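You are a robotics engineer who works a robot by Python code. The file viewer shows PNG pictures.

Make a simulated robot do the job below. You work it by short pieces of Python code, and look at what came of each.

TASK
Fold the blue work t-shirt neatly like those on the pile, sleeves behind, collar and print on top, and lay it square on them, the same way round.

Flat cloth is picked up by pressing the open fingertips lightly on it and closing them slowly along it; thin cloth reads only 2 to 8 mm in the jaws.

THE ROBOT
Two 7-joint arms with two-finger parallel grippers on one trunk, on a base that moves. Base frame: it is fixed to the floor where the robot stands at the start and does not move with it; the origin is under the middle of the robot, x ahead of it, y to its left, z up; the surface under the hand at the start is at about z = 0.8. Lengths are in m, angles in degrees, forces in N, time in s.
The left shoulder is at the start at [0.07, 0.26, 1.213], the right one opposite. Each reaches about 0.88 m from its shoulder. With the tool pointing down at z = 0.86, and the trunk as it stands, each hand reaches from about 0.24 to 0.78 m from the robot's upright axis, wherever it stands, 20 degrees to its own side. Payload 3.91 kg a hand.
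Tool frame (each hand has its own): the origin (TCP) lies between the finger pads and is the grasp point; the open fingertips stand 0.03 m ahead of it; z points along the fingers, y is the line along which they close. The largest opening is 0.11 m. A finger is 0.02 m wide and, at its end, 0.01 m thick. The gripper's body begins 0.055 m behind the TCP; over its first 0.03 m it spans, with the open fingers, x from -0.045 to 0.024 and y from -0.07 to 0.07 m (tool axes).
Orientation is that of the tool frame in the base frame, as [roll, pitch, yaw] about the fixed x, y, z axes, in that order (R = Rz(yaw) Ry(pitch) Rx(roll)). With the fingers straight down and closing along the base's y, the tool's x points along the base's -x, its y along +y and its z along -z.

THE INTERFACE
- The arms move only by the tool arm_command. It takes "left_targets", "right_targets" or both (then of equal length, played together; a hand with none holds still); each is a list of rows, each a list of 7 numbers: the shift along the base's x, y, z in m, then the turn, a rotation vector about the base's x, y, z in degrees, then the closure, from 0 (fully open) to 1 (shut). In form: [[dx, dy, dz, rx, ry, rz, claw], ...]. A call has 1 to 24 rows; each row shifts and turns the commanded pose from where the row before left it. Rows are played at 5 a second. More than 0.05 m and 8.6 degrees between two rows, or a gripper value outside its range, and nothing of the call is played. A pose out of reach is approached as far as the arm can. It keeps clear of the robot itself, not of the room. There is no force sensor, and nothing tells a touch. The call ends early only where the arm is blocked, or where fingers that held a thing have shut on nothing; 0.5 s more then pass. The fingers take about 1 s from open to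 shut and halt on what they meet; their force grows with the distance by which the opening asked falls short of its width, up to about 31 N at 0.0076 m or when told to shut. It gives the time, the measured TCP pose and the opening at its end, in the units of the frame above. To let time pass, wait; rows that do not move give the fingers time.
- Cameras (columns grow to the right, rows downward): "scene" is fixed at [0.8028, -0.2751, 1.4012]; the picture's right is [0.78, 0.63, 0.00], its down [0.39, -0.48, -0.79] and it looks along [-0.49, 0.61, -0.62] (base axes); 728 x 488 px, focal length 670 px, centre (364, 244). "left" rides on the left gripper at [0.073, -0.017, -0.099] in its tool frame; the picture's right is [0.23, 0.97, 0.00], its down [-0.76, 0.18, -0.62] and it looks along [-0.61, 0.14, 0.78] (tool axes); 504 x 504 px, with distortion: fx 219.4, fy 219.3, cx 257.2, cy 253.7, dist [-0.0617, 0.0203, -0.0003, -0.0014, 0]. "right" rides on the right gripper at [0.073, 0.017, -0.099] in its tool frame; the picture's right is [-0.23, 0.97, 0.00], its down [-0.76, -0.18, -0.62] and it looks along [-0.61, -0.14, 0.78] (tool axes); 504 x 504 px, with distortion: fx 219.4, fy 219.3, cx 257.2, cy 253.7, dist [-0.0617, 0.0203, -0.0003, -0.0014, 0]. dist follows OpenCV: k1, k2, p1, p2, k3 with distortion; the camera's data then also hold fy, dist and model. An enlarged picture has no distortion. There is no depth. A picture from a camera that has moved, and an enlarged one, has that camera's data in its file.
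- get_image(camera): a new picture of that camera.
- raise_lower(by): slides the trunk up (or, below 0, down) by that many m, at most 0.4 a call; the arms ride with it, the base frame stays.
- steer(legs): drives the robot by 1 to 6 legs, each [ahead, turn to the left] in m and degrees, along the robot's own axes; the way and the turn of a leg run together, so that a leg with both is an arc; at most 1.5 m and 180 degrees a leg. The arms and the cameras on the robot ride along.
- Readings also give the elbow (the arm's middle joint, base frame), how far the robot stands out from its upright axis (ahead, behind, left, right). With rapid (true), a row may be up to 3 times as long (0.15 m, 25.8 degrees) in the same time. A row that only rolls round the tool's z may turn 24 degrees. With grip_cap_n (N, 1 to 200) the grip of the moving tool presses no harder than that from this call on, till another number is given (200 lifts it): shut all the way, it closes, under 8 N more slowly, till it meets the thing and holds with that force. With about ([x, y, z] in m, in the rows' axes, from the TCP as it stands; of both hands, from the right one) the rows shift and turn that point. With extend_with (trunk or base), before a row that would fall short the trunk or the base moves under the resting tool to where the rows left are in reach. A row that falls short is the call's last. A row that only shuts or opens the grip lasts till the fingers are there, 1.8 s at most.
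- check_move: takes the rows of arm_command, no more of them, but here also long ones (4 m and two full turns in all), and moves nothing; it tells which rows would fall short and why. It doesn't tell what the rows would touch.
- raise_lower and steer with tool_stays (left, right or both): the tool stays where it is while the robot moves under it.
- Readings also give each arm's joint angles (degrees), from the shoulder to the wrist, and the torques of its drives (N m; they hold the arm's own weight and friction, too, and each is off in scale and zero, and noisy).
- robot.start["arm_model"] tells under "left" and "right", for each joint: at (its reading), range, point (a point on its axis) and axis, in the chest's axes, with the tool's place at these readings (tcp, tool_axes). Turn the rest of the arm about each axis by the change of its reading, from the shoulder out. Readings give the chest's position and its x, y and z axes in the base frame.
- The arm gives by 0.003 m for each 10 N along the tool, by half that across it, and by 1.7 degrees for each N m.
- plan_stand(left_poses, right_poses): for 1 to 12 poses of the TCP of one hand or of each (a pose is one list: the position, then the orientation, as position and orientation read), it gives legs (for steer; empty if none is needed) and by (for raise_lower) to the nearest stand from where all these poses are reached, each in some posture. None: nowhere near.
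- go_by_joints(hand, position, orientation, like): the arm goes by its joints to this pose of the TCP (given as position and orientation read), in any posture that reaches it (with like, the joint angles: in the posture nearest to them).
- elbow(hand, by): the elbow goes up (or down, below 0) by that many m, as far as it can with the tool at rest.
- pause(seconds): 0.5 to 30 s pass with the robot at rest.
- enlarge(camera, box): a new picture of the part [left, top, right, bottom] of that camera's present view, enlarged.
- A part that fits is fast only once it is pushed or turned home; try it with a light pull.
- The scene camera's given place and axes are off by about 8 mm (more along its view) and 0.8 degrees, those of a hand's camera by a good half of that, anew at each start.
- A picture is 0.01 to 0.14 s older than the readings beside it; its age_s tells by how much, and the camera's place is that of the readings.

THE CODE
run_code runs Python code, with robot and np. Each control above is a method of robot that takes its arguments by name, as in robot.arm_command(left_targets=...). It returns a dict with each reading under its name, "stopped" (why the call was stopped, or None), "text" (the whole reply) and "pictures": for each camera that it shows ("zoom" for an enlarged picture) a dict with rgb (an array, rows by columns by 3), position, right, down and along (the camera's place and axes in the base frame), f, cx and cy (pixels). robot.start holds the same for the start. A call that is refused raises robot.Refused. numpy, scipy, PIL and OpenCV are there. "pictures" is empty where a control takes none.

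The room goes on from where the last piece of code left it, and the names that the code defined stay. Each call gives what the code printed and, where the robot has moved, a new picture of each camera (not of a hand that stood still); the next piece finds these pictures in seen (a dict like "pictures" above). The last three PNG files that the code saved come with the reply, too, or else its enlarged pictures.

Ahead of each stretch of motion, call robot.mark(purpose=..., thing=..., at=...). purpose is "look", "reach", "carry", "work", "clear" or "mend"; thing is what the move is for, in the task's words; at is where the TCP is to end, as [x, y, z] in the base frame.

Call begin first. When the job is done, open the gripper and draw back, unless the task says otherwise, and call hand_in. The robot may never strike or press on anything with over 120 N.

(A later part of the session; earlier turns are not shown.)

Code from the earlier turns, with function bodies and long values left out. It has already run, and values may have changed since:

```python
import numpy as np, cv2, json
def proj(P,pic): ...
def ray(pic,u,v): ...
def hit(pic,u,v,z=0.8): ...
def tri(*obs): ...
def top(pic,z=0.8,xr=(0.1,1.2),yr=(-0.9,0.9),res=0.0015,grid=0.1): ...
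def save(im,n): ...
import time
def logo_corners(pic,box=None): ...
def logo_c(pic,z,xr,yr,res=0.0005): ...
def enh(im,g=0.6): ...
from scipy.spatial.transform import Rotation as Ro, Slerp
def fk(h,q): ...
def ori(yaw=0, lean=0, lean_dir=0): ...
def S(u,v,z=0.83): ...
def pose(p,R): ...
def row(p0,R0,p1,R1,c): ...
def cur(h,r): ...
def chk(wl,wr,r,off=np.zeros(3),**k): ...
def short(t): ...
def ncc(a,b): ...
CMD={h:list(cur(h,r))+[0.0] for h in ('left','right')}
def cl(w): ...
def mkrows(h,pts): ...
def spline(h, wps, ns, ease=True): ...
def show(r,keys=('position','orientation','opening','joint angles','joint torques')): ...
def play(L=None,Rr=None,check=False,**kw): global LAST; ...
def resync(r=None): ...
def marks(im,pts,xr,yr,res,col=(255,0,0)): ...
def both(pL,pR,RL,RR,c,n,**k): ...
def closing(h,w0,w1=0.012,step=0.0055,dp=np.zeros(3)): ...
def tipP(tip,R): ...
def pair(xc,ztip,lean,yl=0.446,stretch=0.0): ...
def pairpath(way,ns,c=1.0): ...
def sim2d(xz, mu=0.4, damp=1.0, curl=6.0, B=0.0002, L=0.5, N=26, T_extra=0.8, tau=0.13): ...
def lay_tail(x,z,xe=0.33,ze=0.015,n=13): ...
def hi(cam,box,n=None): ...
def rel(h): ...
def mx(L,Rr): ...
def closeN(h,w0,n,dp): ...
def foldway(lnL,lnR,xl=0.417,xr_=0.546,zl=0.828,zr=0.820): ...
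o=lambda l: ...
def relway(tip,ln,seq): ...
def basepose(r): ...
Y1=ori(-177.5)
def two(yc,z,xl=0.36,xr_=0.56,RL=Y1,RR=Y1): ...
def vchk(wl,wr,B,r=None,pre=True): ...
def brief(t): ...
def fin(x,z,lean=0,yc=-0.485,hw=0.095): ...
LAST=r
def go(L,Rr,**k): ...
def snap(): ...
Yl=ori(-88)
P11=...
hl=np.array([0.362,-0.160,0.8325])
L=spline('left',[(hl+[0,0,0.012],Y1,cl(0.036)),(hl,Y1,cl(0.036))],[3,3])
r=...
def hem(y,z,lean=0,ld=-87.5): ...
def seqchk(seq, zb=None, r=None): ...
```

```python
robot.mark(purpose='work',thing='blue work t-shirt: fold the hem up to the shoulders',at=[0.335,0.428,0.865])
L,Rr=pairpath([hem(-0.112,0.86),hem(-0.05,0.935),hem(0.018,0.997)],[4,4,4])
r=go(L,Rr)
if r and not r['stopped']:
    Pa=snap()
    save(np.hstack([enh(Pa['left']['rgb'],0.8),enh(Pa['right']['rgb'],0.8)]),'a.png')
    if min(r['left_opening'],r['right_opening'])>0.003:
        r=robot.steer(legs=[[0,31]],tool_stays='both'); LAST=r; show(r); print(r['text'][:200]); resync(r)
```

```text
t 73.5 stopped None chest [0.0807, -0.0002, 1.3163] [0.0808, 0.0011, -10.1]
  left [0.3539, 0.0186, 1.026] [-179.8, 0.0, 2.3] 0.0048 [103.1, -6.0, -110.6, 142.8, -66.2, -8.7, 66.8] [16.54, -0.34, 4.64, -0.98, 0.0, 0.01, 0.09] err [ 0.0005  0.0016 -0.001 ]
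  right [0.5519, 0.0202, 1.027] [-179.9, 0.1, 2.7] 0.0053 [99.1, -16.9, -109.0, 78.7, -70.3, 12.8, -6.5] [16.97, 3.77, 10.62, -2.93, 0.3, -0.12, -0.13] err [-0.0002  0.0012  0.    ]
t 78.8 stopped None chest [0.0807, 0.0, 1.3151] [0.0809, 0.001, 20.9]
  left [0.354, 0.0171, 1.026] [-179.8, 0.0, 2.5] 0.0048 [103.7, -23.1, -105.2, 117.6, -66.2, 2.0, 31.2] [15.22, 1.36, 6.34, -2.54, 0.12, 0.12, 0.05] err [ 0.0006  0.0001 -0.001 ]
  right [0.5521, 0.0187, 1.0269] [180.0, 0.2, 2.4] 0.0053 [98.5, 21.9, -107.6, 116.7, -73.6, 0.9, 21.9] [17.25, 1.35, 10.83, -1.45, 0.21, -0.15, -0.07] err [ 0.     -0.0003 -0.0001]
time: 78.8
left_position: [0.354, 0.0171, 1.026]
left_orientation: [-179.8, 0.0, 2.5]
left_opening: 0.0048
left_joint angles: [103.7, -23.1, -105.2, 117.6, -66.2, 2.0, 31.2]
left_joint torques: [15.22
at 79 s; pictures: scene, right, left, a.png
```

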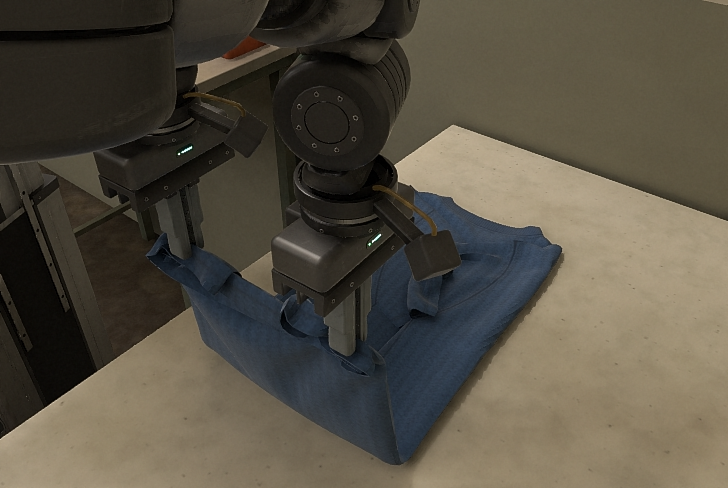

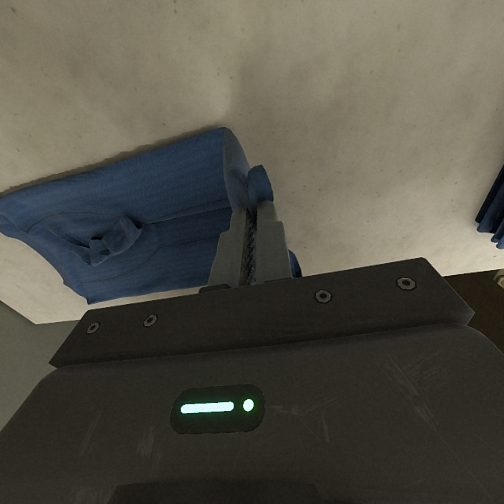

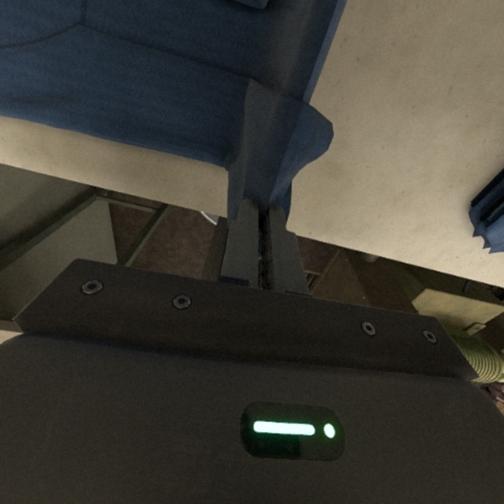

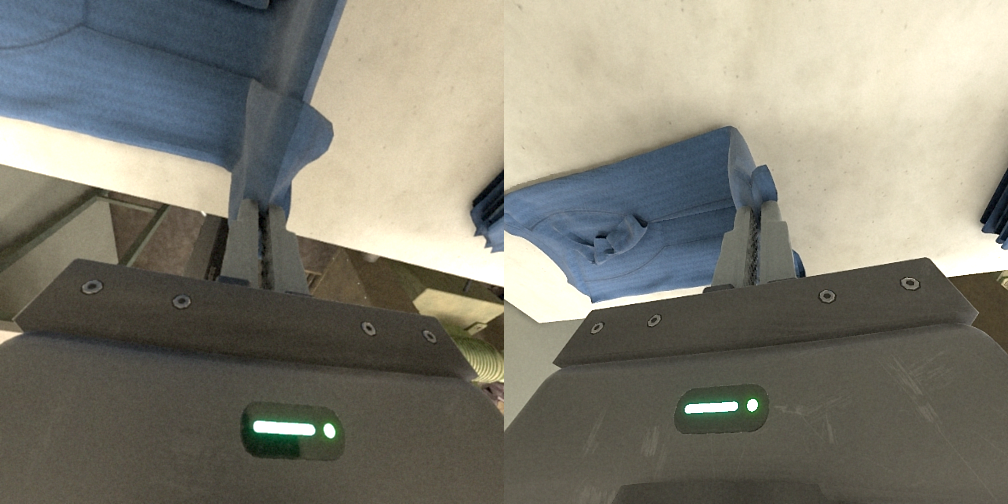

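```python
Pb=snap()
L,Rr=pairpath([hem(0.115,1.05),hem(0.205,1.042)],[4,4])
r=go(L,Rr)
if r and not r['stopped']:
    Pc=snap()
    h=basepose(r)[2]
    seq=[(hem(0.205,1.042),(0.08+0.045*f*np.cos(np.radians(h+15.5*f)),0.045*f*np.sin(np.radians(h+15.5*f)),h+31*f)) for f in (0.33,0.66,1)]
    B=seq[-1][1]; seq+=[(hem(0.34,0.95,5),B),(hem(0.429,0.835,10),B),(hem(0.47,0.85,10),B),(hem(0.45,0.92,0),B)]
    t=seqchk(seq); print(B,brief(short(t)))
    if 'every row' in t:
        r=robot.steer(legs=[[0.045,31]],tool_stays='both'); LAST=r; show(r); resync(r)
```

```text
t 81.3 stopped None chest [0.0807, -0.0001, 1.3149] [0.0809, 0.001, 20.9]
  left [0.344, 0.204, 1.0716] [-179.8, 0.0, 2.4] 0.0048 [107.8, 8.0, -105.1, 141.1, -68.7, 1.7, 22.7] [18.34, -1.13, 5.72, -2.33, 0.04, 0.32, 0.05] err [-0.0008  0.     -0.0004]
  right [0.5431, 0.2054, 1.0718] [-179.9, 0.0, 2.5] 0.0053 [105.5, -6.1, -110.3, 84.6, -69.4, 17.3, 19.4] [18.0, 4.07, 10.36, -3.53, 0.38, -0.23, -0.11] err [-0.0004 -0.0006 -0.0002]
(np.float64(0.11630377460639083), np.float64(0.0265901475988452), np.float64(51.72034479944517)) r:6(joint 3;0.017)
at 82 s; pictures: scene, right, left
```

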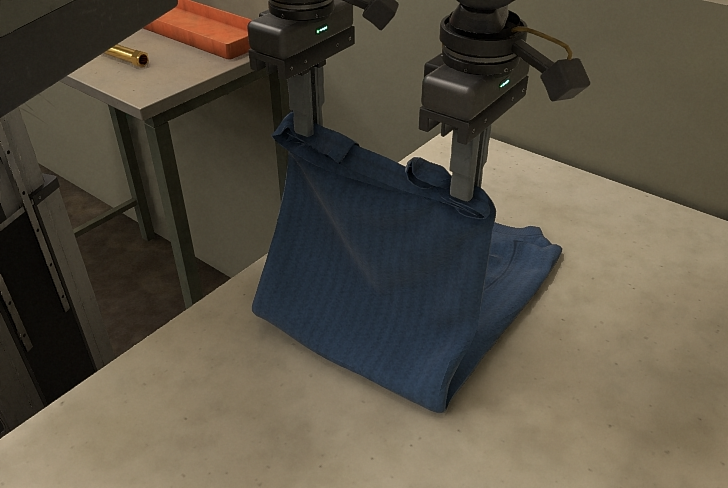

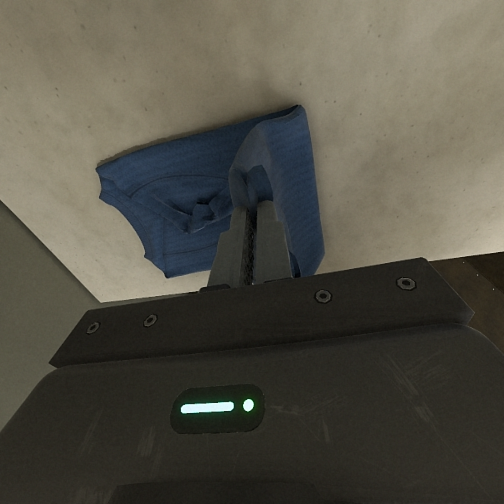

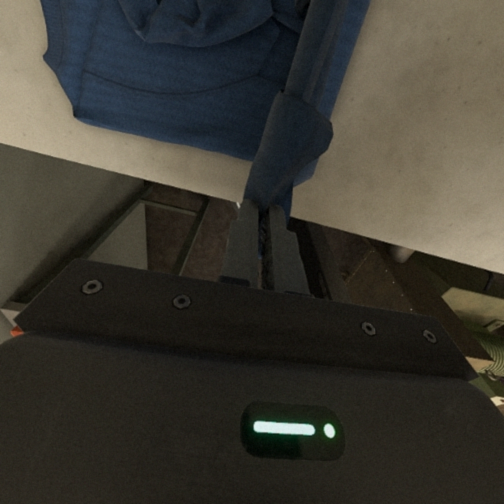

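```python
r=robot.steer(legs=[[0.055,32]],tool_stays='both'); LAST=r; show(r); resync(r)
if not r['stopped']:
    L,Rr=pairpath([hem(0.30,0.985,3),hem(0.38,0.905,7),hem(0.425,0.84,10)],[4,4,5])
    r=go(L,Rr)
    Pd=snap()
    save(enh(top(Pd['scene'],0.82,(0.2,0.75),(0.0,0.6),0.0007,0.05),0.8),'a.png')
    zs=hi('scene',[230,150,630,450]); save(enh(zs['rgb'],0.8),'b.png')
```

```text
t 87.5 stopped None chest [0.1242, 0.0324, 1.3146] [0.1253, 0.0362, 52.6]
  left [0.345, 0.204, 1.0724] [-179.8, 0.0, 2.6] 0.0048 [109.1, -19.3, -99.2, 120.6, -67.7, 7.6, -0.2] [16.12, 2.39, 6.62, -2.73, 0.02, 0.08, 0.09] err [0.0002 0.     0.0004]
  right [0.5434, 0.2055, 1.0718] [-179.9, 0.0, 2.7] 0.0053 [108.3, 35.1, -110.7, 135.5, -72.5, 3.4, 58.3] [14.51, 0.53, 9.4, -1.33, 0.26, -0.35, -0.15] err [-0.0001 -0.0005 -0.0002]
t 90.8 stopped None chest [0.1239, 0.0326, 1.3145] [0.1253, 0.0362, 52.6]
  left [0.3341, 0.4296, 0.8692] [170.0, -0.1, 2.3] 0.0048 [85.1, 9.0, -123.5, 94.3, -50.4, 1.0, -56.2] [21.72, -2.11, 6.55, -1.13, 0.28, 0.25, -0.01] err [-0.0003  0.0004 -0.0003]
  right [0.5329, 0.4318, 0.8694] [170.0, -0.1, 2.6] 0.0053 [82.7, -7.3, -128.3, 50.9, -64.8, 20.4, 23.0] [20.55, 1.47, 7.0, -3.0, -0.12, -0.25, -0.05] err [-0.0002  0.0006 -0.0001]
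at 95 s; pictures: scene, right, left, a.png, b.png
```

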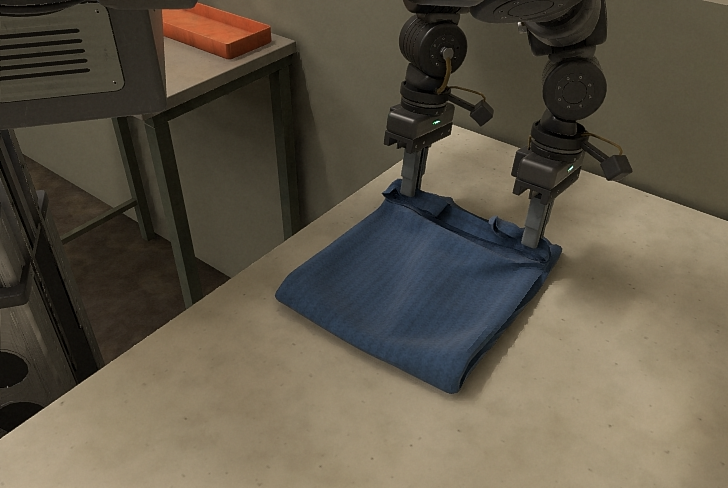

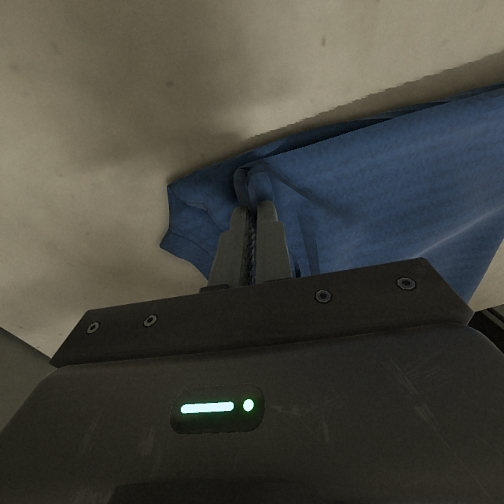

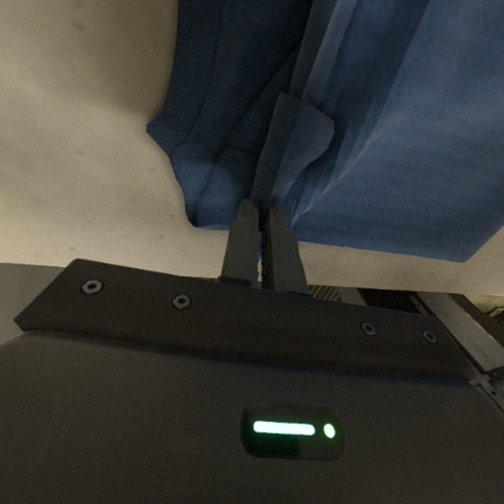

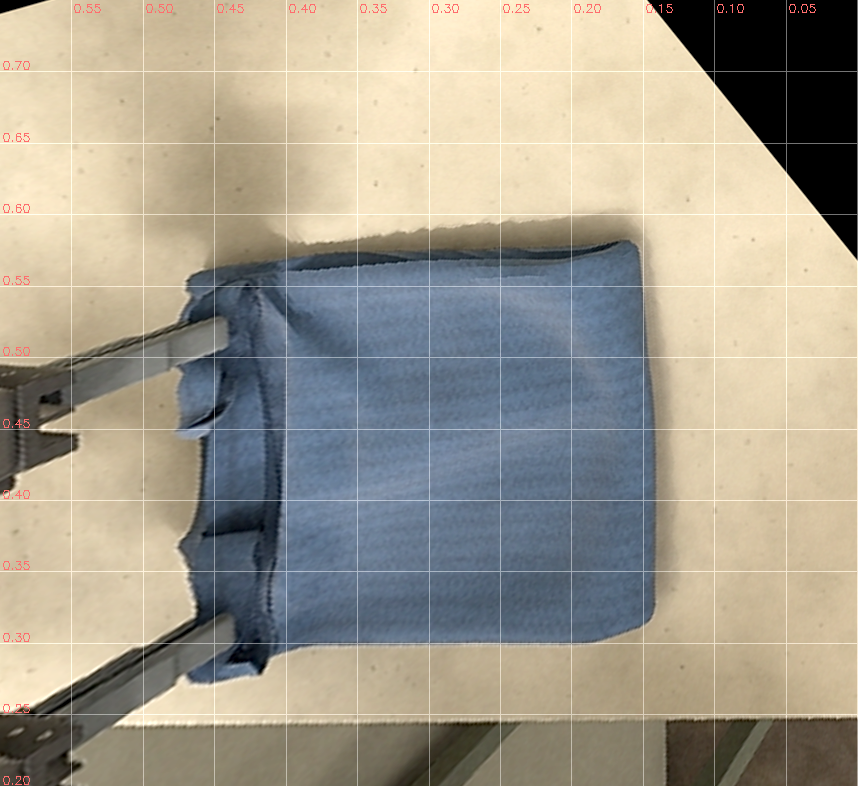

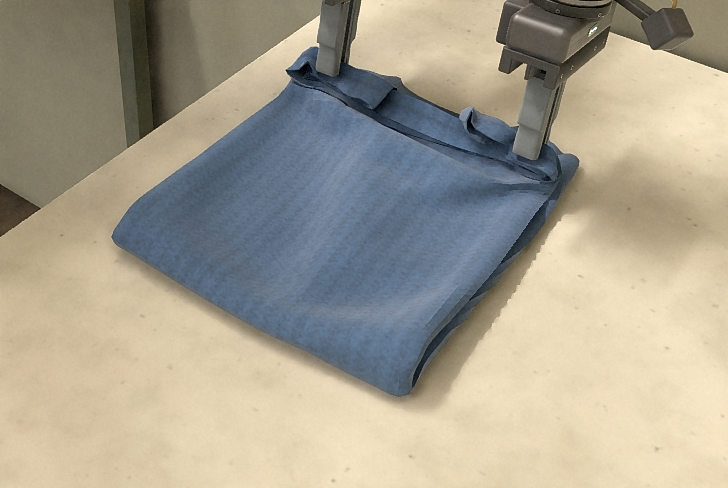

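```python
steps=[(0.428,0.832,10,1.0),(0.430,0.827,10,1.0),(0.435,0.825,9,cl(0.014)),(0.441,0.824,8,cl(0.024)),(0.449,0.823,7,cl(0.03)),(0.460,0.823,5,cl(0.03)),(0.472,0.823,3,cl(0.03)),(0.484,0.824,1,cl(0.03)),(0.494,0.828,0,cl(0.03)),(0.498,0.842,0,cl(0.03)),(0.495,0.866,0,cl(0.03)),(0.482,0.892,0,cl(0.035))]
W=[hem(y,z,l) for y,z,l,c in steps]
L=[(w[0][0],w[0][1],st[3]) for w,st in zip(W,steps)]; Rr=[(w[1][0],w[1][1],st[3]) for w,st in zip(W,steps)]
print(short(play(L,Rr,check=True)),mx(L,Rr))
```

```text
every row is in reach (np.float64(0.0291), np.float64(2.0))
at 98 s; pictures: scene
```

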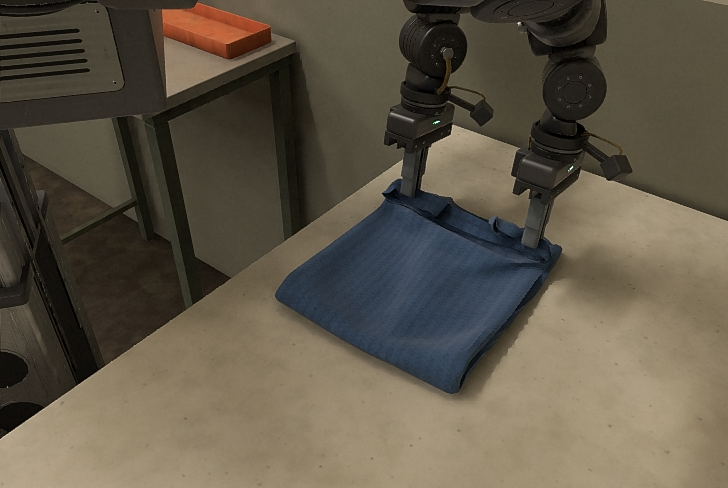

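```python
robot.mark(purpose='clear',thing='blue work t-shirt, hem',at=[float(x) for x in L[-1][0]])
r=go(L,Rr)
Pe=snap()
save(enh(top(Pe['scene'],0.82,(0.2,0.75),(0.0,0.6),0.0007,0.05),0.8),'a.png')
zs=hi('scene',[230,150,630,450]); save(enh(zs['rgb'],0.8),'b.png')
```

```text
t 102.6 stopped None chest [0.1241, 0.0323, 1.3152] [0.1253, 0.0362, 52.6]
  left [0.3321, 0.4815, 0.9215] [-180.0, -0.1, 2.3] 0.035 [90.9, 11.0, -120.1, 97.6, -60.1, -3.0, -54.8] [22.75, -2.47, 6.58, -1.42, 0.09, 0.0, 0.02] err [ 0.      0.0005 -0.0005]
  right [0.5306, 0.4831, 0.9222] [-179.9, -0.1, 2.5] 0.0352 [86.5, -4.7, -118.9, 53.5, -64.3, 13.5, 22.4] [20.19, 1.21, 7.97, -2.65, 0.38, -0.22, -0.11] err [-0.0002  0.0001  0.0002]
at 103 s; pictures: scene, right, left, a.png, b.png
```

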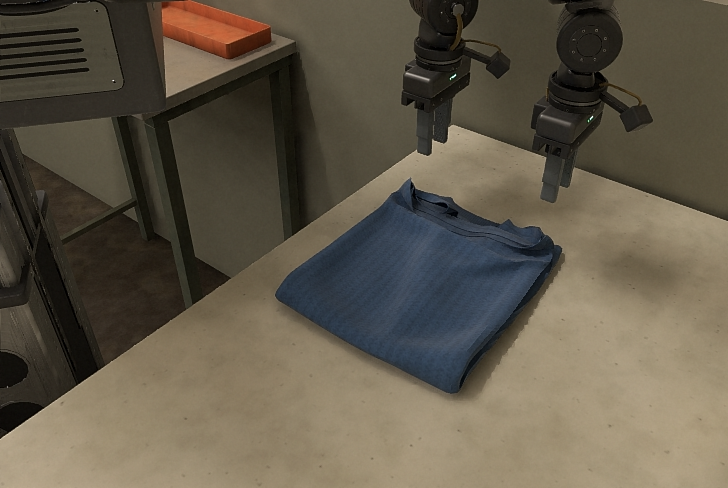

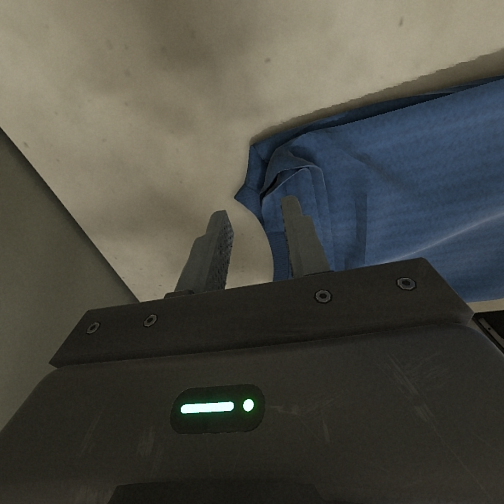

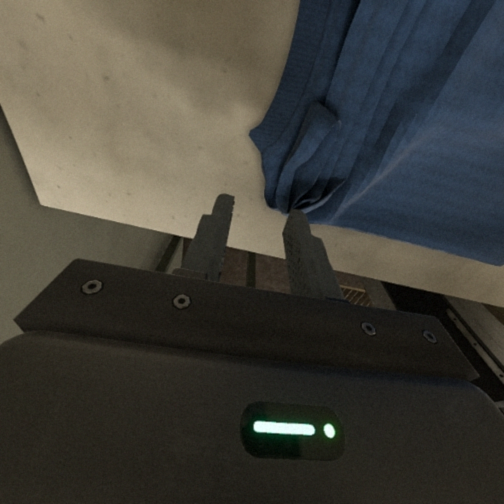

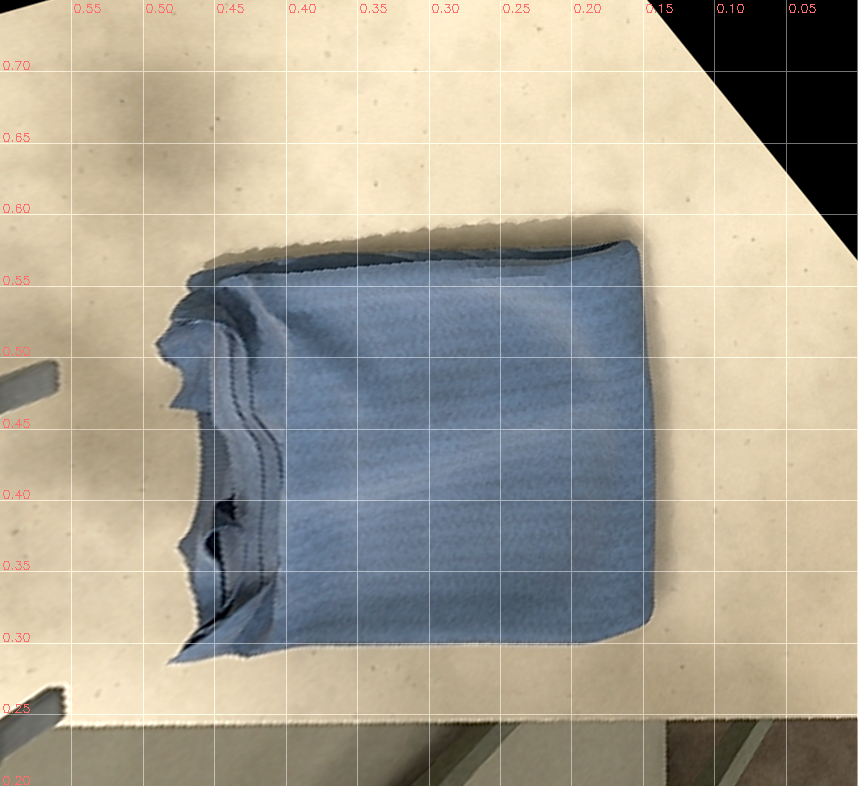

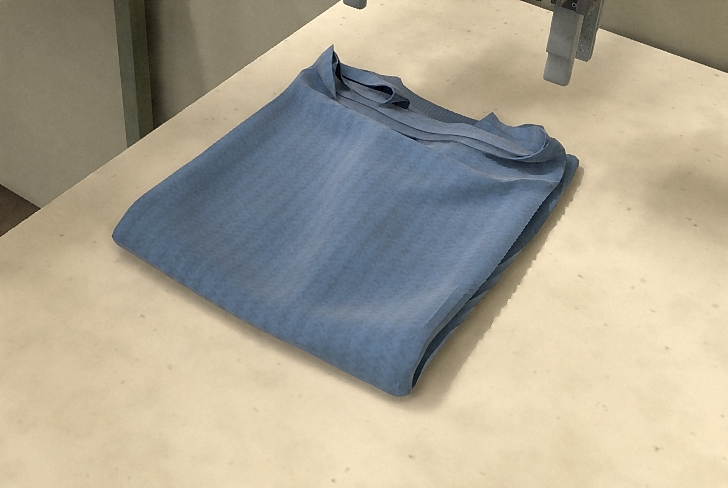

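```python
def foldend(y,z,lean=0,ld=90):
    R=ori(-177,lean,ld)
    return (tipP([0.35,y-0.004,z],R),R),(tipP([0.546,y+0.004,z],R),R)
def fin(x,z,lean=0,yc=-0.485,hw=0.098):
    R=ori(-270,lean,0)
    return (tipP([x,yc+hw,z],R),R),(tipP([x,yc-hw,z],R),R)
t0=time.time()
for xb,yb,hd in ((0.0,-0.30,-5),(0.02,-0.30,-8),(0.04,-0.30,-8),(0.02,-0.27,-10),(0.04,-0.27,-10),(0.04,-0.24,-14),(0.06,-0.24,-14),(0.06,-0.2,-20)):
  out=[]
  for zb in (1.12,1.17,1.215,1.27):
    way=[fin(0.40,1.23),fin(0.30,1.22),fin(0.27,1.16),fin(0.28,1.10),fin(0.36,1.08),fin(0.5,1.0),fin(0.6,0.91),fin(0.665,0.86),fin(0.70,0.88)]
    out.append('%.2f '%zb+brief(vchk([w[0] for w in way],[w[1] for w in way],[xb,yb,hd,zb])))
  print(xb,yb,hd,' || '.join(out))
print(time.time()-t0)
save(np.hstack([enh(P['left']['rgb'][230:430,354:504].repeat(3,0).repeat(3,1),0.6) for P in (P11,Pb,Pc)]),'a.png')
```

```text
0.0 -0.3 -5 1.12 l:9,10(joint 2, 3;0.028) r:3,10(joint 1, 5;0.017) || 1.17 l:9,10(joint 2, 3;0.029) r:5,10(joint 1, 4;0.014) || 1.22 l:9,10(joint 2, 3;0.035) r:4,5,10(joint 1, 4;0.009) || 1.27 l:9,10(joint 2, 3;0.048) r:4,5,6,10(joint 1, 4;0.042)
0.02 -0.3 -8 1.12 l:10(joint 2, 3;0.025) r:10(joint 3;0.007) || 1.17 l:10(joint 2, 3;0.026) r:5,10(joint 1, 4;0.026) || 1.22 l:10(joint 2, 3;0.031) r:4,5,6,10(joint 1, 4;0.012) || 1.27 l:9,10(joint 2, 3;0.005) r:4,5,6,10(joint 1, 4;0.046)
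0.04 -0.3 -8 1.12 l:5(robot's body;0.048) r:3(joint 1, 5;0.021) || 1.17 l:4(robot's body;0.018) r:5,6(joint 1, 4;0.056) || 1.22 l:4,5,10(robot's body;0.034) r:4,5,6(joint 1, 4;0.031) || 1.27 l:10(joint 2, 3;0.02) r:4,5,6(joint 1, 4;0.067)
0.02 -0.27 -10 1.12 l:10(joint 2, 3;0.032) r:3,10(joint 1, 5;0.012) || 1.17 l:10(joint 2, 3;0.034) r:10(joint 3;0.017) || 1.22 l:10(joint 2, 3;0.041) r:5,10(joint 1, 4;0.061) || 1.27 l:9,10(joint 2, 3;0.012) r:4,5,6,10(joint 1, 3, 4;0.033)
0.04 -0.27 -10 1.12 l:10(joint 2, 3;0.012) r:3(joint 1, 5;0.038) || 1.17 l:10(joint 2, 3;0.011) r:5(joint 1, 4;0.04) || 1.22 l:4,10(robot's body;0.011) r:4,5,6(joint 1, 4;0.02) || 1.27 l:10(joint 2, 3;0.031) r:4,5,6,10(joint 1, 4;0.056)
0.04 -0.24 -14 1.12 l:10(joint 3;0.01) r:3,10(joint 1, 5;0.021) || 1.17 l:10(joint 3;0.008) r:10(joint 3;0.018) || 1.22 l:10(joint 2, 3;0.015) r:5,10(joint 1, 4;0.055) || 1.27 l:10(joint 2, 3;0.031) r:4,5,10(joint 4;0.031)
0.06 -0.24 -14 1.12 r:3(joint 1, 5;0.045) || 1.17 r:5(joint 1, 4;0.03) || 1.22 r:4,5,6(joint 1, 4;0.015) || 1.27 r:4,5,6,10(joint 4;0.053)
0.06 -0.2 -20 1.12 r:3,10(joint 1, 5;0.008) || 1.17 r:10(joint 3;0.032) || 1.22 r:10(joint 3;0.038) || 1.27 r:5,9,10(joint 3, 4;0.061)
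18.67261838912964
at 103 s; pictures: scene, a.png
```

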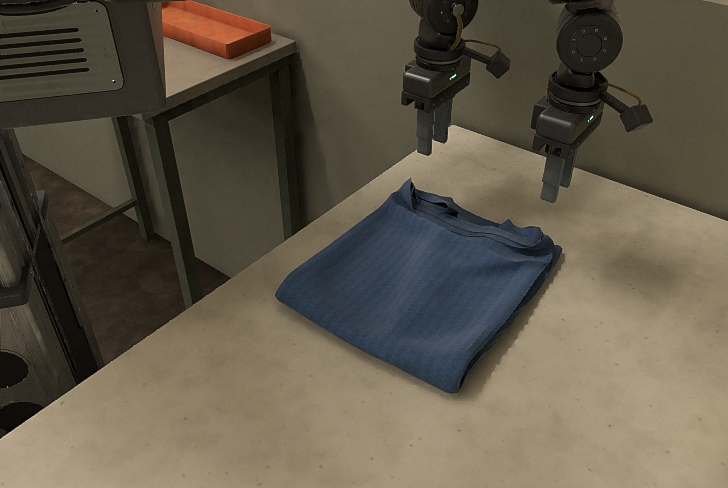

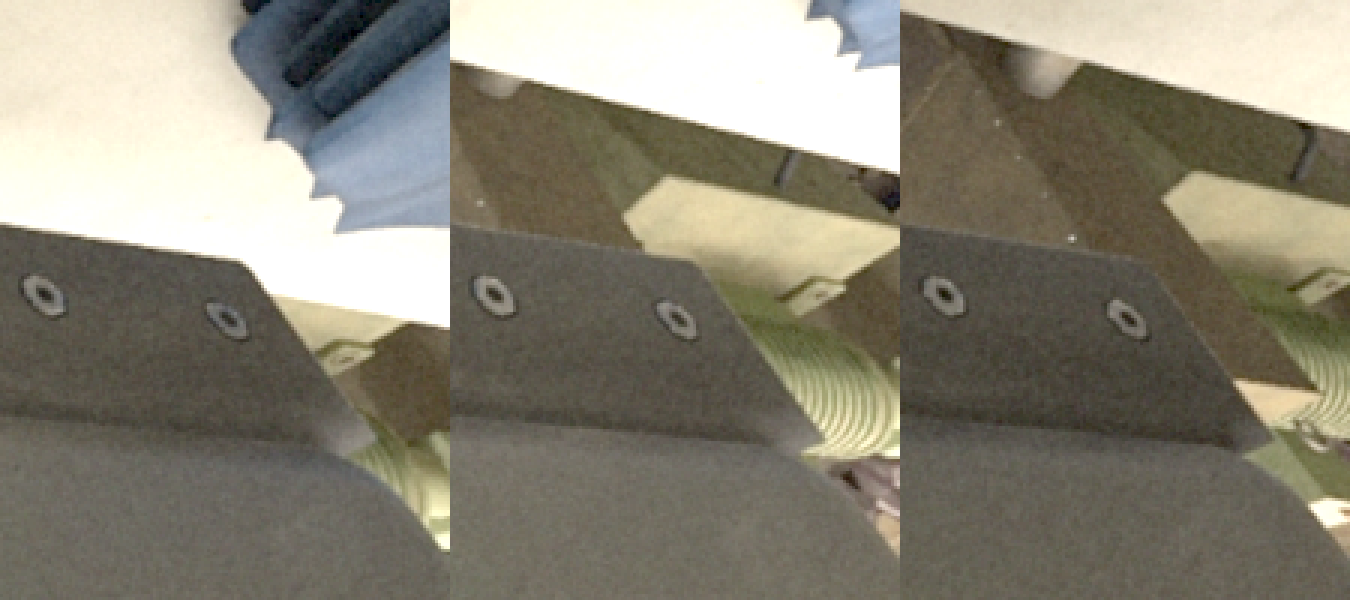

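```python
print('green top corner',tri((Pb['left'],425.7,289.3),(Pc['left'],451.7,286.7)))
print('bracket',tri((Pb['left'],354+(820-450)/3,230+295/3),(P11['left'],354+345/3,230+357/3)))
d=ray(Pc['left'],494,360.7); t=(-0.68-Pc['left']['position'][1])/d[1]; print('crate corner if y=-0.68',Pc['left']['position']+t*d)
def arc(B,legs):
    x,y,h=B[:3]
    for d,a in legs:
        for i in range(50):
            x+=d/50*np.cos(np.radians(h+a/100)); y+=d/50*np.sin(np.radians(h+a/100)); h+=a/50
    return np.array([x,y,h])
legs=[[-0.035,28],[-0.195,0],[-0.035,-38]]
Bn=arc(basepose(LAST),legs); print(Bn)
for zb in (1.315,1.215):
  for hd in (38,42.6,47):
    way=[foldend(0.17,0.89),foldend(0.17,0.812),foldend(0.19,0.81),foldend(0.22,1.0),foldend(0.22,1.23)]
    print(zb,hd,brief(vchk([w[0] for w in way],[w[1] for w in way],[Bn[0],Bn[1],hd,zb],pre=False)))
```

```text
green top corner (array([-0.07118691, -0.90026143,  0.46596286]), [0.0018810434402787078, 0.0018810434402788186])
bracket (array([-0.26914795, -1.44746553,  0.46026827]), [0.0028124763793141677, 0.0028124763793139743])
crate corner if y=-0.68 [-0.03494217 -0.68        0.86528559]
[ 0.0627187  -0.22225006 42.72903845]
1.315 38 r:2,3,4,5(joint 2, 3;0.049)
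1.315 42.6 r:3,4,5(joint 3;0.017)
1.315 47 r:5(joint 3;0.024)
1.215 38 r:3,4,5(joint 2, 3;0.009)
1.215 42.6 r:5(joint 2, 3;0.207)
1.215 47 l:5(other arm;0.066) r:5(joint 3;0.127)
at 103 s; pictures: scene
```

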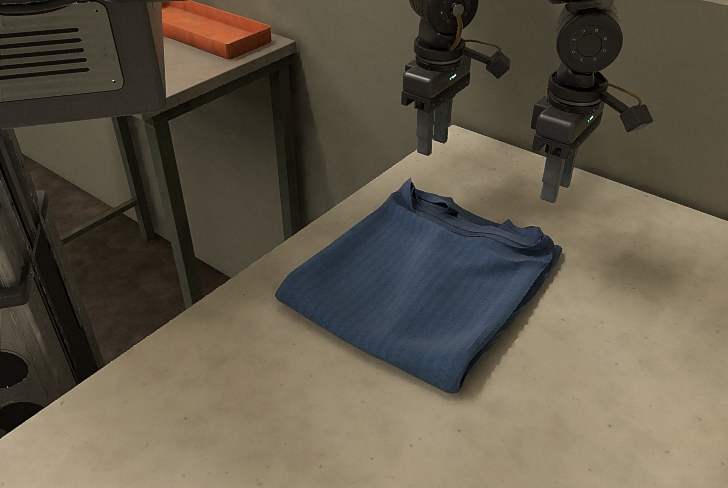

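```python
legs=[[-0.035,28],[-0.195,0],[-0.035,-33.6]]
Bn=arc(basepose(LAST),legs); print(Bn)
way=[foldend(0.17,0.89),foldend(0.17,0.812),foldend(0.19,0.81),foldend(0.17,1.0),foldend(0.12,1.2)]
t=vchk([w[0] for w in way],[w[1] for w in way],[Bn[0],Bn[1],Bn[2],1.315],pre=False); print(brief(t))
if 'every row' in t:
    robot.mark(purpose='reach',thing='blue work t-shirt, folded end',at=[0.35,0.165,0.845])
    r=robot.steer(legs=legs); LAST=r; resync(r); show(r); print(r['stands out'],r['left_elbow'],r['right_elbow'])
    Pf=snap()
    save(enh(top(Pf['scene'],0.815,(0.2,0.75),(0.0,0.6),0.0007,0.05),0.8),'a.png')
```

```text
[ 0.06383156 -0.22297696 47.12903845]
OK
t 107.3 stopped None chest [0.0629, -0.2232, 1.3152] [0.0633, -0.2282, 47.2]
  left [0.3151, 0.2022, 0.9216] [179.9, -0.1, -3.5] 0.035 [90.9, 11.0, -120.0, 97.7, -60.2, -3.0, -54.8] [22.58, -2.22, 6.44, -1.31, 0.19, 0.1, 0.06] err [0. 0. 0.]
  right [0.5127, 0.1841, 0.9222] [180.0, -0.1, -3.2] 0.0352 [86.5, -4.6, -118.8, 53.6, -64.4, 13.5, 22.4] [21.12, 2.11, 7.66, -3.09, 0.19, -0.1, -0.15] err [0. 0. 0.]
[0.66, 0.28, 0.38, 0.32] [0.144, 0.311, 1.306] [0.514, -0.038, 1.278]
at 107 s; pictures: scene, right, left, a.png
```

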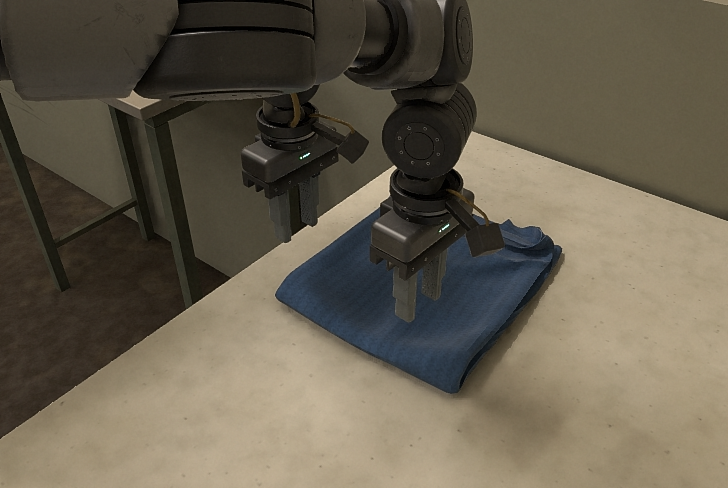

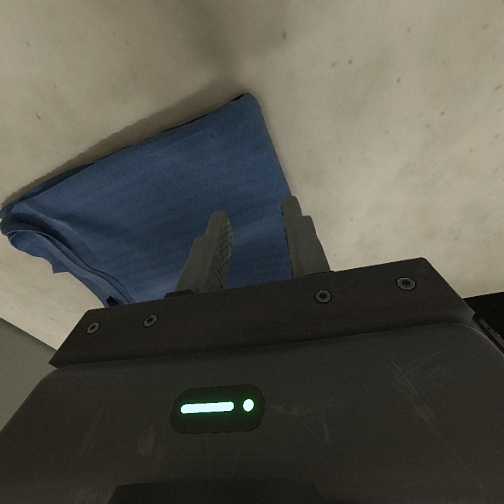

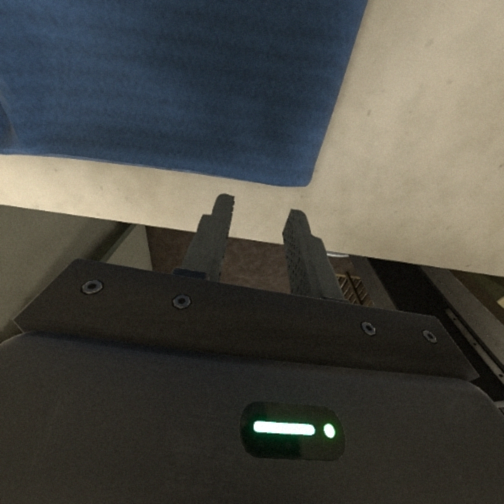

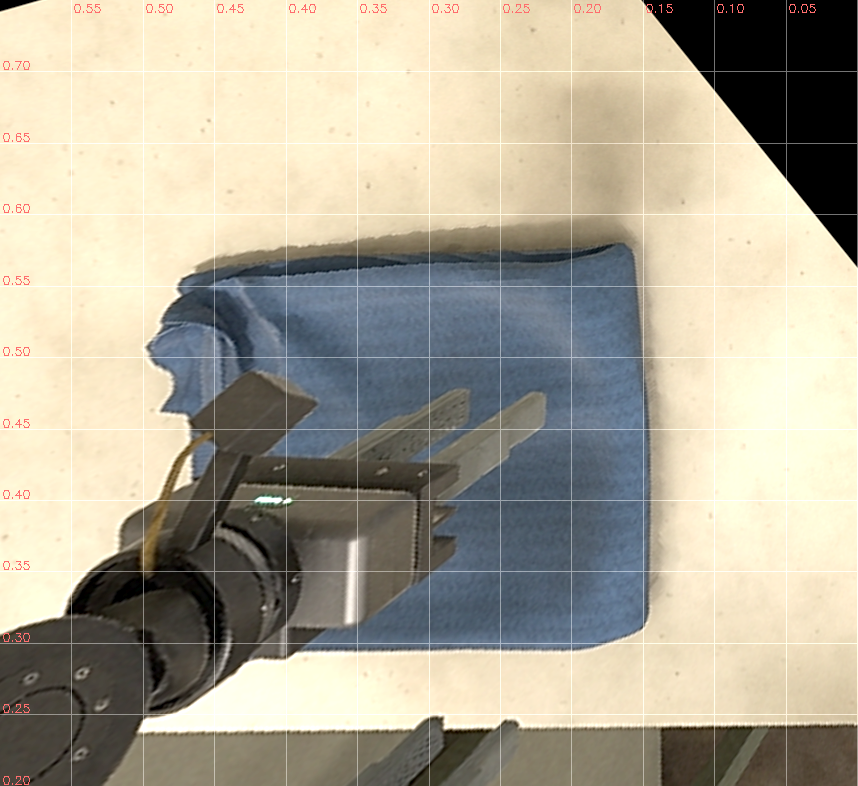

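```python
a=top(Pf['left'],0.815,(0.27,0.45),(0.08,0.3),0.0004,0.02); b=top(Pf['right'],0.815,(0.45,0.63),(0.08,0.3),0.0004,0.02)
n=min(len(a),len(b)); save(enh(np.hstack([a[:n],b[:n]]),0.8),'a.png')
zs=hi('scene',[400,300,520,410]); zs2=hi('scene',[260,240,380,350])
save(np.hstack([enh(zs['rgb'],0.7),enh(zs2['rgb'],0.7)]),'b.png')
print(tri((Pf['scene'],457,392),(Pf['right'],251,94)),tri((Pf['scene'],276,297),(Pf['left'],313,185)))
```

```text
(array([0.57921693, 0.16794053, 0.81039449]), [0.000871201751991873, 0.0008712017519917171]) (array([0.31928273, 0.14706172, 0.81731389]), [0.0018677779503746264, 0.0018677779503746676])
at 107 s; pictures: a.png, b.png
```

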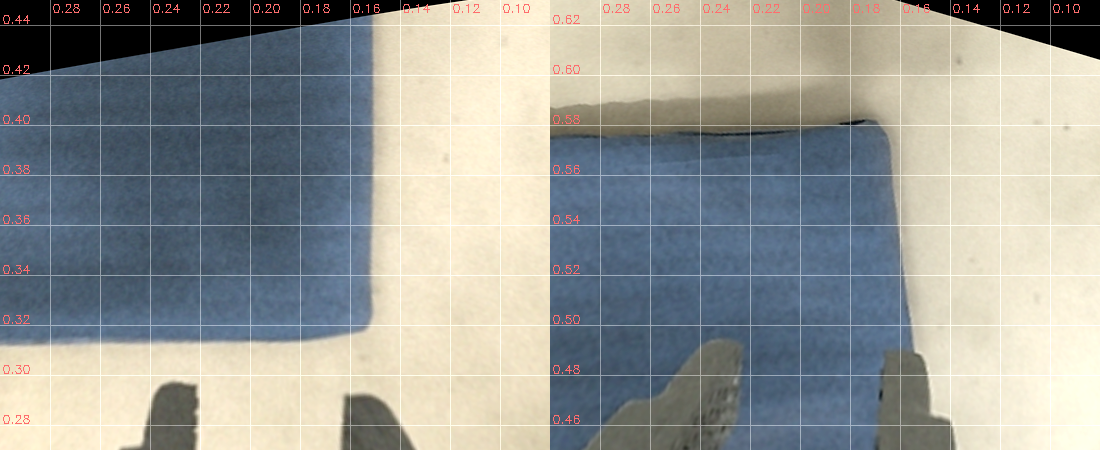

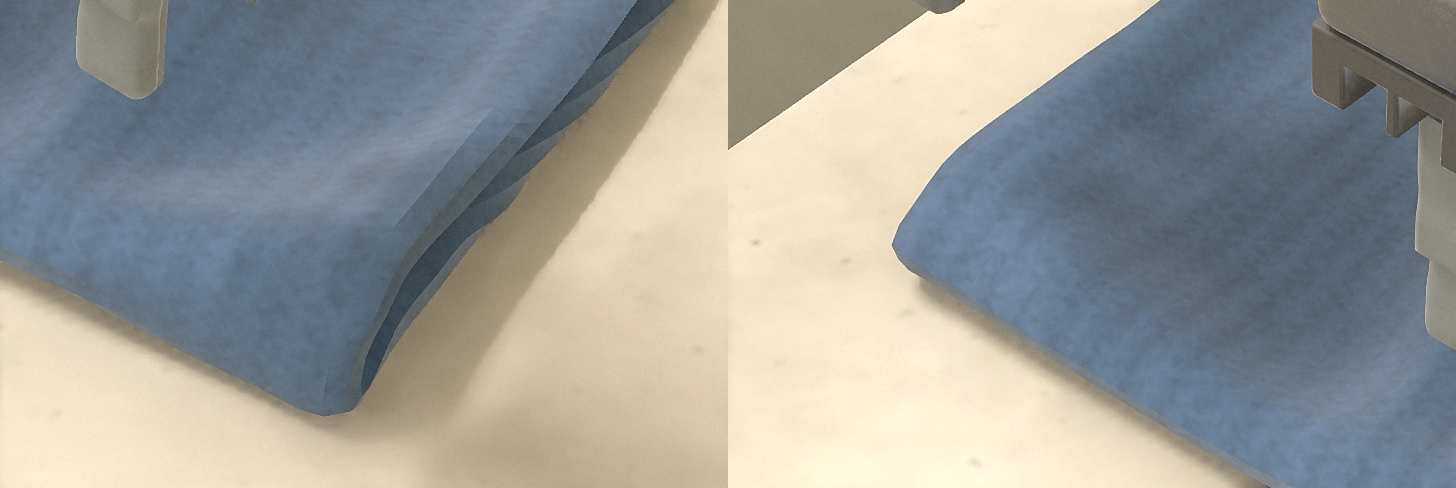

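```python
Y3=ori(-177); fl=np.array([0.352,0.166,0.8435]); fr=np.array([0.546,0.177,0.8435]); c=cl(0.042)
L=spline('left',[(fl+[0,0,0.035],Y3,c),(fl,Y3,c)],[4,5]); Rr=spline('right',[(fr+[0,0,0.035],Y3,c),(fr,Y3,c)],[4,5])
r=go(L,Rr)
if r:
    zl=hi('left',[170,100,370,300]); zr=hi('right',[160,100,360,300])
    save(np.hstack([enh(zl['rgb'],0.7),enh(zr['rgb'],0.7)]),'b.png')
    zs=hi('scene',[260,230,540,420]); save(enh(zs['rgb'],0.7),'a.png')
```

```text
t 109.6 stopped None chest [0.0634, -0.2244, 1.3152] [0.0632, -0.2282, 47.2]
  left [0.3519, 0.1655, 0.844] [-179.9, -0.1, 2.9] 0.0427 [80.8, 2.0, -121.4, 82.7, -57.5, -5.5, -52.3] [23.08, -3.76, 6.29, -1.14, 0.05, 0.0, 0.05] err [-0.0001 -0.0005  0.0005]
  right [0.5465, 0.1766, 0.8438] [180.0, 0.1, 3.2] 0.0403 [77.2, -8.9, -129.0, 34.6, -56.6, 21.1, 8.1] [19.6, -0.29, 4.77, -3.72, 0.34, -0.05, -0.16] err [ 0.0005 -0.0004  0.0003]
at 110 s; pictures: scene, right, left, b.png, a.png
```

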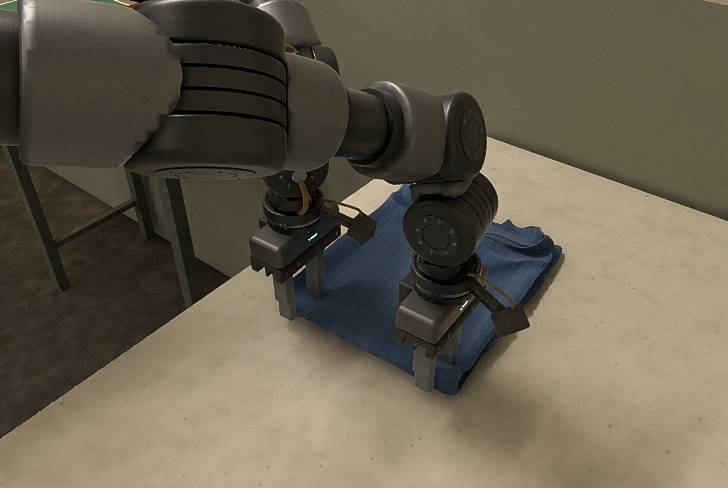

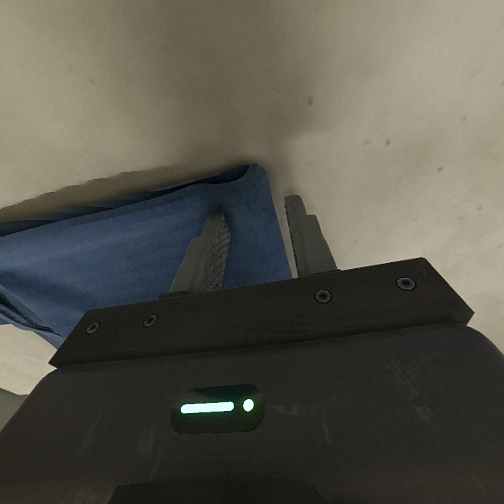

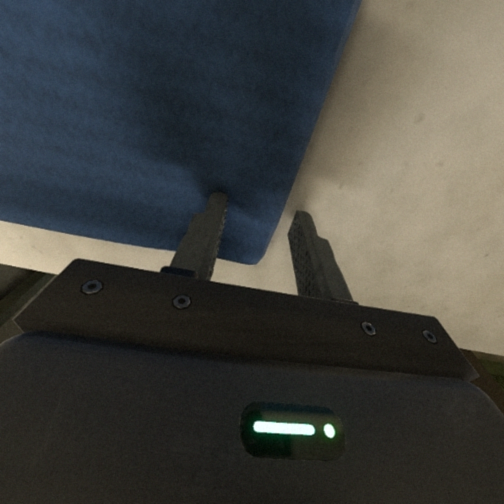

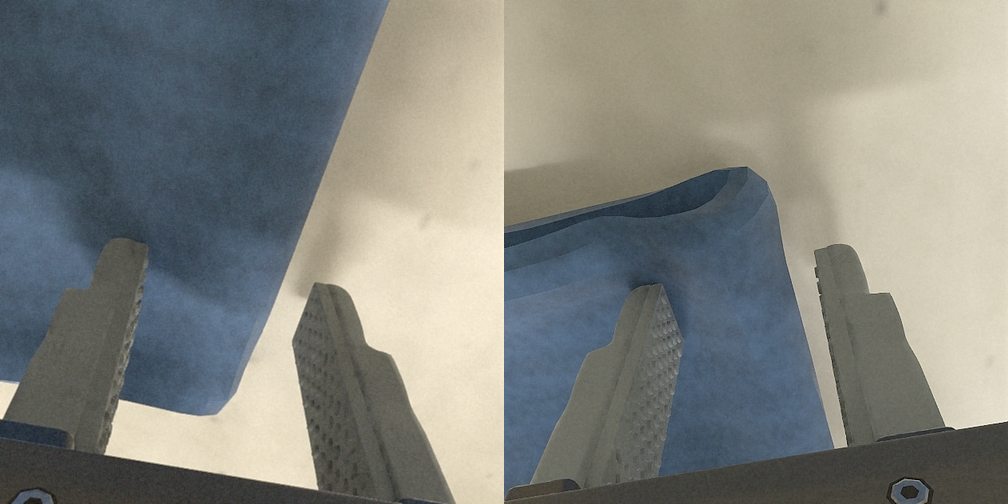

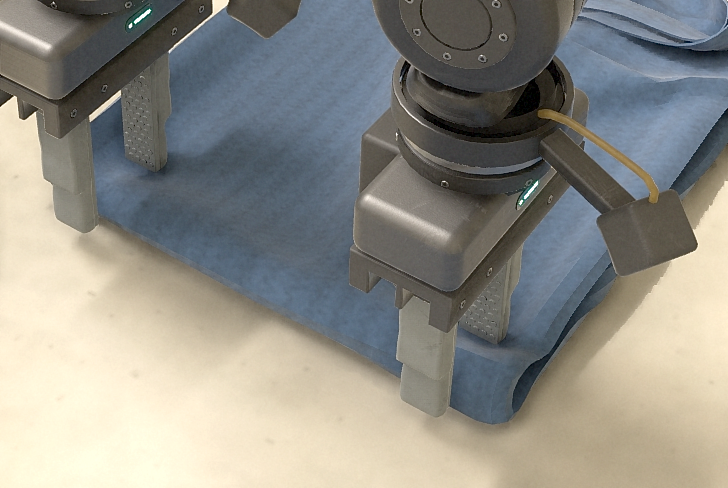

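```python
def closeN2(h,w0,n,dp,dz):
    p,R,c=CMD[h]; dp=np.array(dp,float); out=[]
    for i in range(1,n+1):
        w=w0+(0.012-w0)*i/n; out.append((p+dp*(w0-w)/(w0-0.006)+[0,0,dz*min(1,i/2)],R,cl(w)))
    out+= [(p+dp+[0,0,dz],R,1.0)]*2; return out
dp=[-0.0009,0.017,0]
r=play(closeN2('left',0.042,8,dp,-0.0025),closeN2('right',0.042,8,dp,-0.0025)); show(r)
zl=hi('left',[170,100,370,300]); zr=hi('right',[160,100,360,300])
save(np.hstack([enh(zl['rgb'],0.7),enh(zr['rgb'],0.7)]),'b.png')
zs=hi('scene',[260,230,540,420]); save(enh(zs['rgb'],0.7),'a.png')
```

```text
t 111.9 stopped None chest [0.0628, -0.2249, 1.3152] [0.0632, -0.2282, 47.2]
  left [0.351, 0.1815, 0.8428] [180.0, -0.3, 2.9] 0.0066 [80.9, 3.3, -121.8, 81.3, -56.5, -4.5, -54.8] [21.55, -1.56, 4.4, -1.64, -0.25, 0.12, -0.1] err [-0.0001 -0.0015  0.0018]
  right [0.5451, 0.1936, 0.8425] [-179.8, 0.3, 3.3] 0.0068 [74.1, -15.7, -140.8, 20.9, -53.1, 34.3, 9.2] [19.1, -1.2, 2.71, -4.87, 0.8, -0.33, -0.06] err [ 0.     -0.0004  0.0015]
at 115 s; pictures: scene, right, left, b.png, a.png
```

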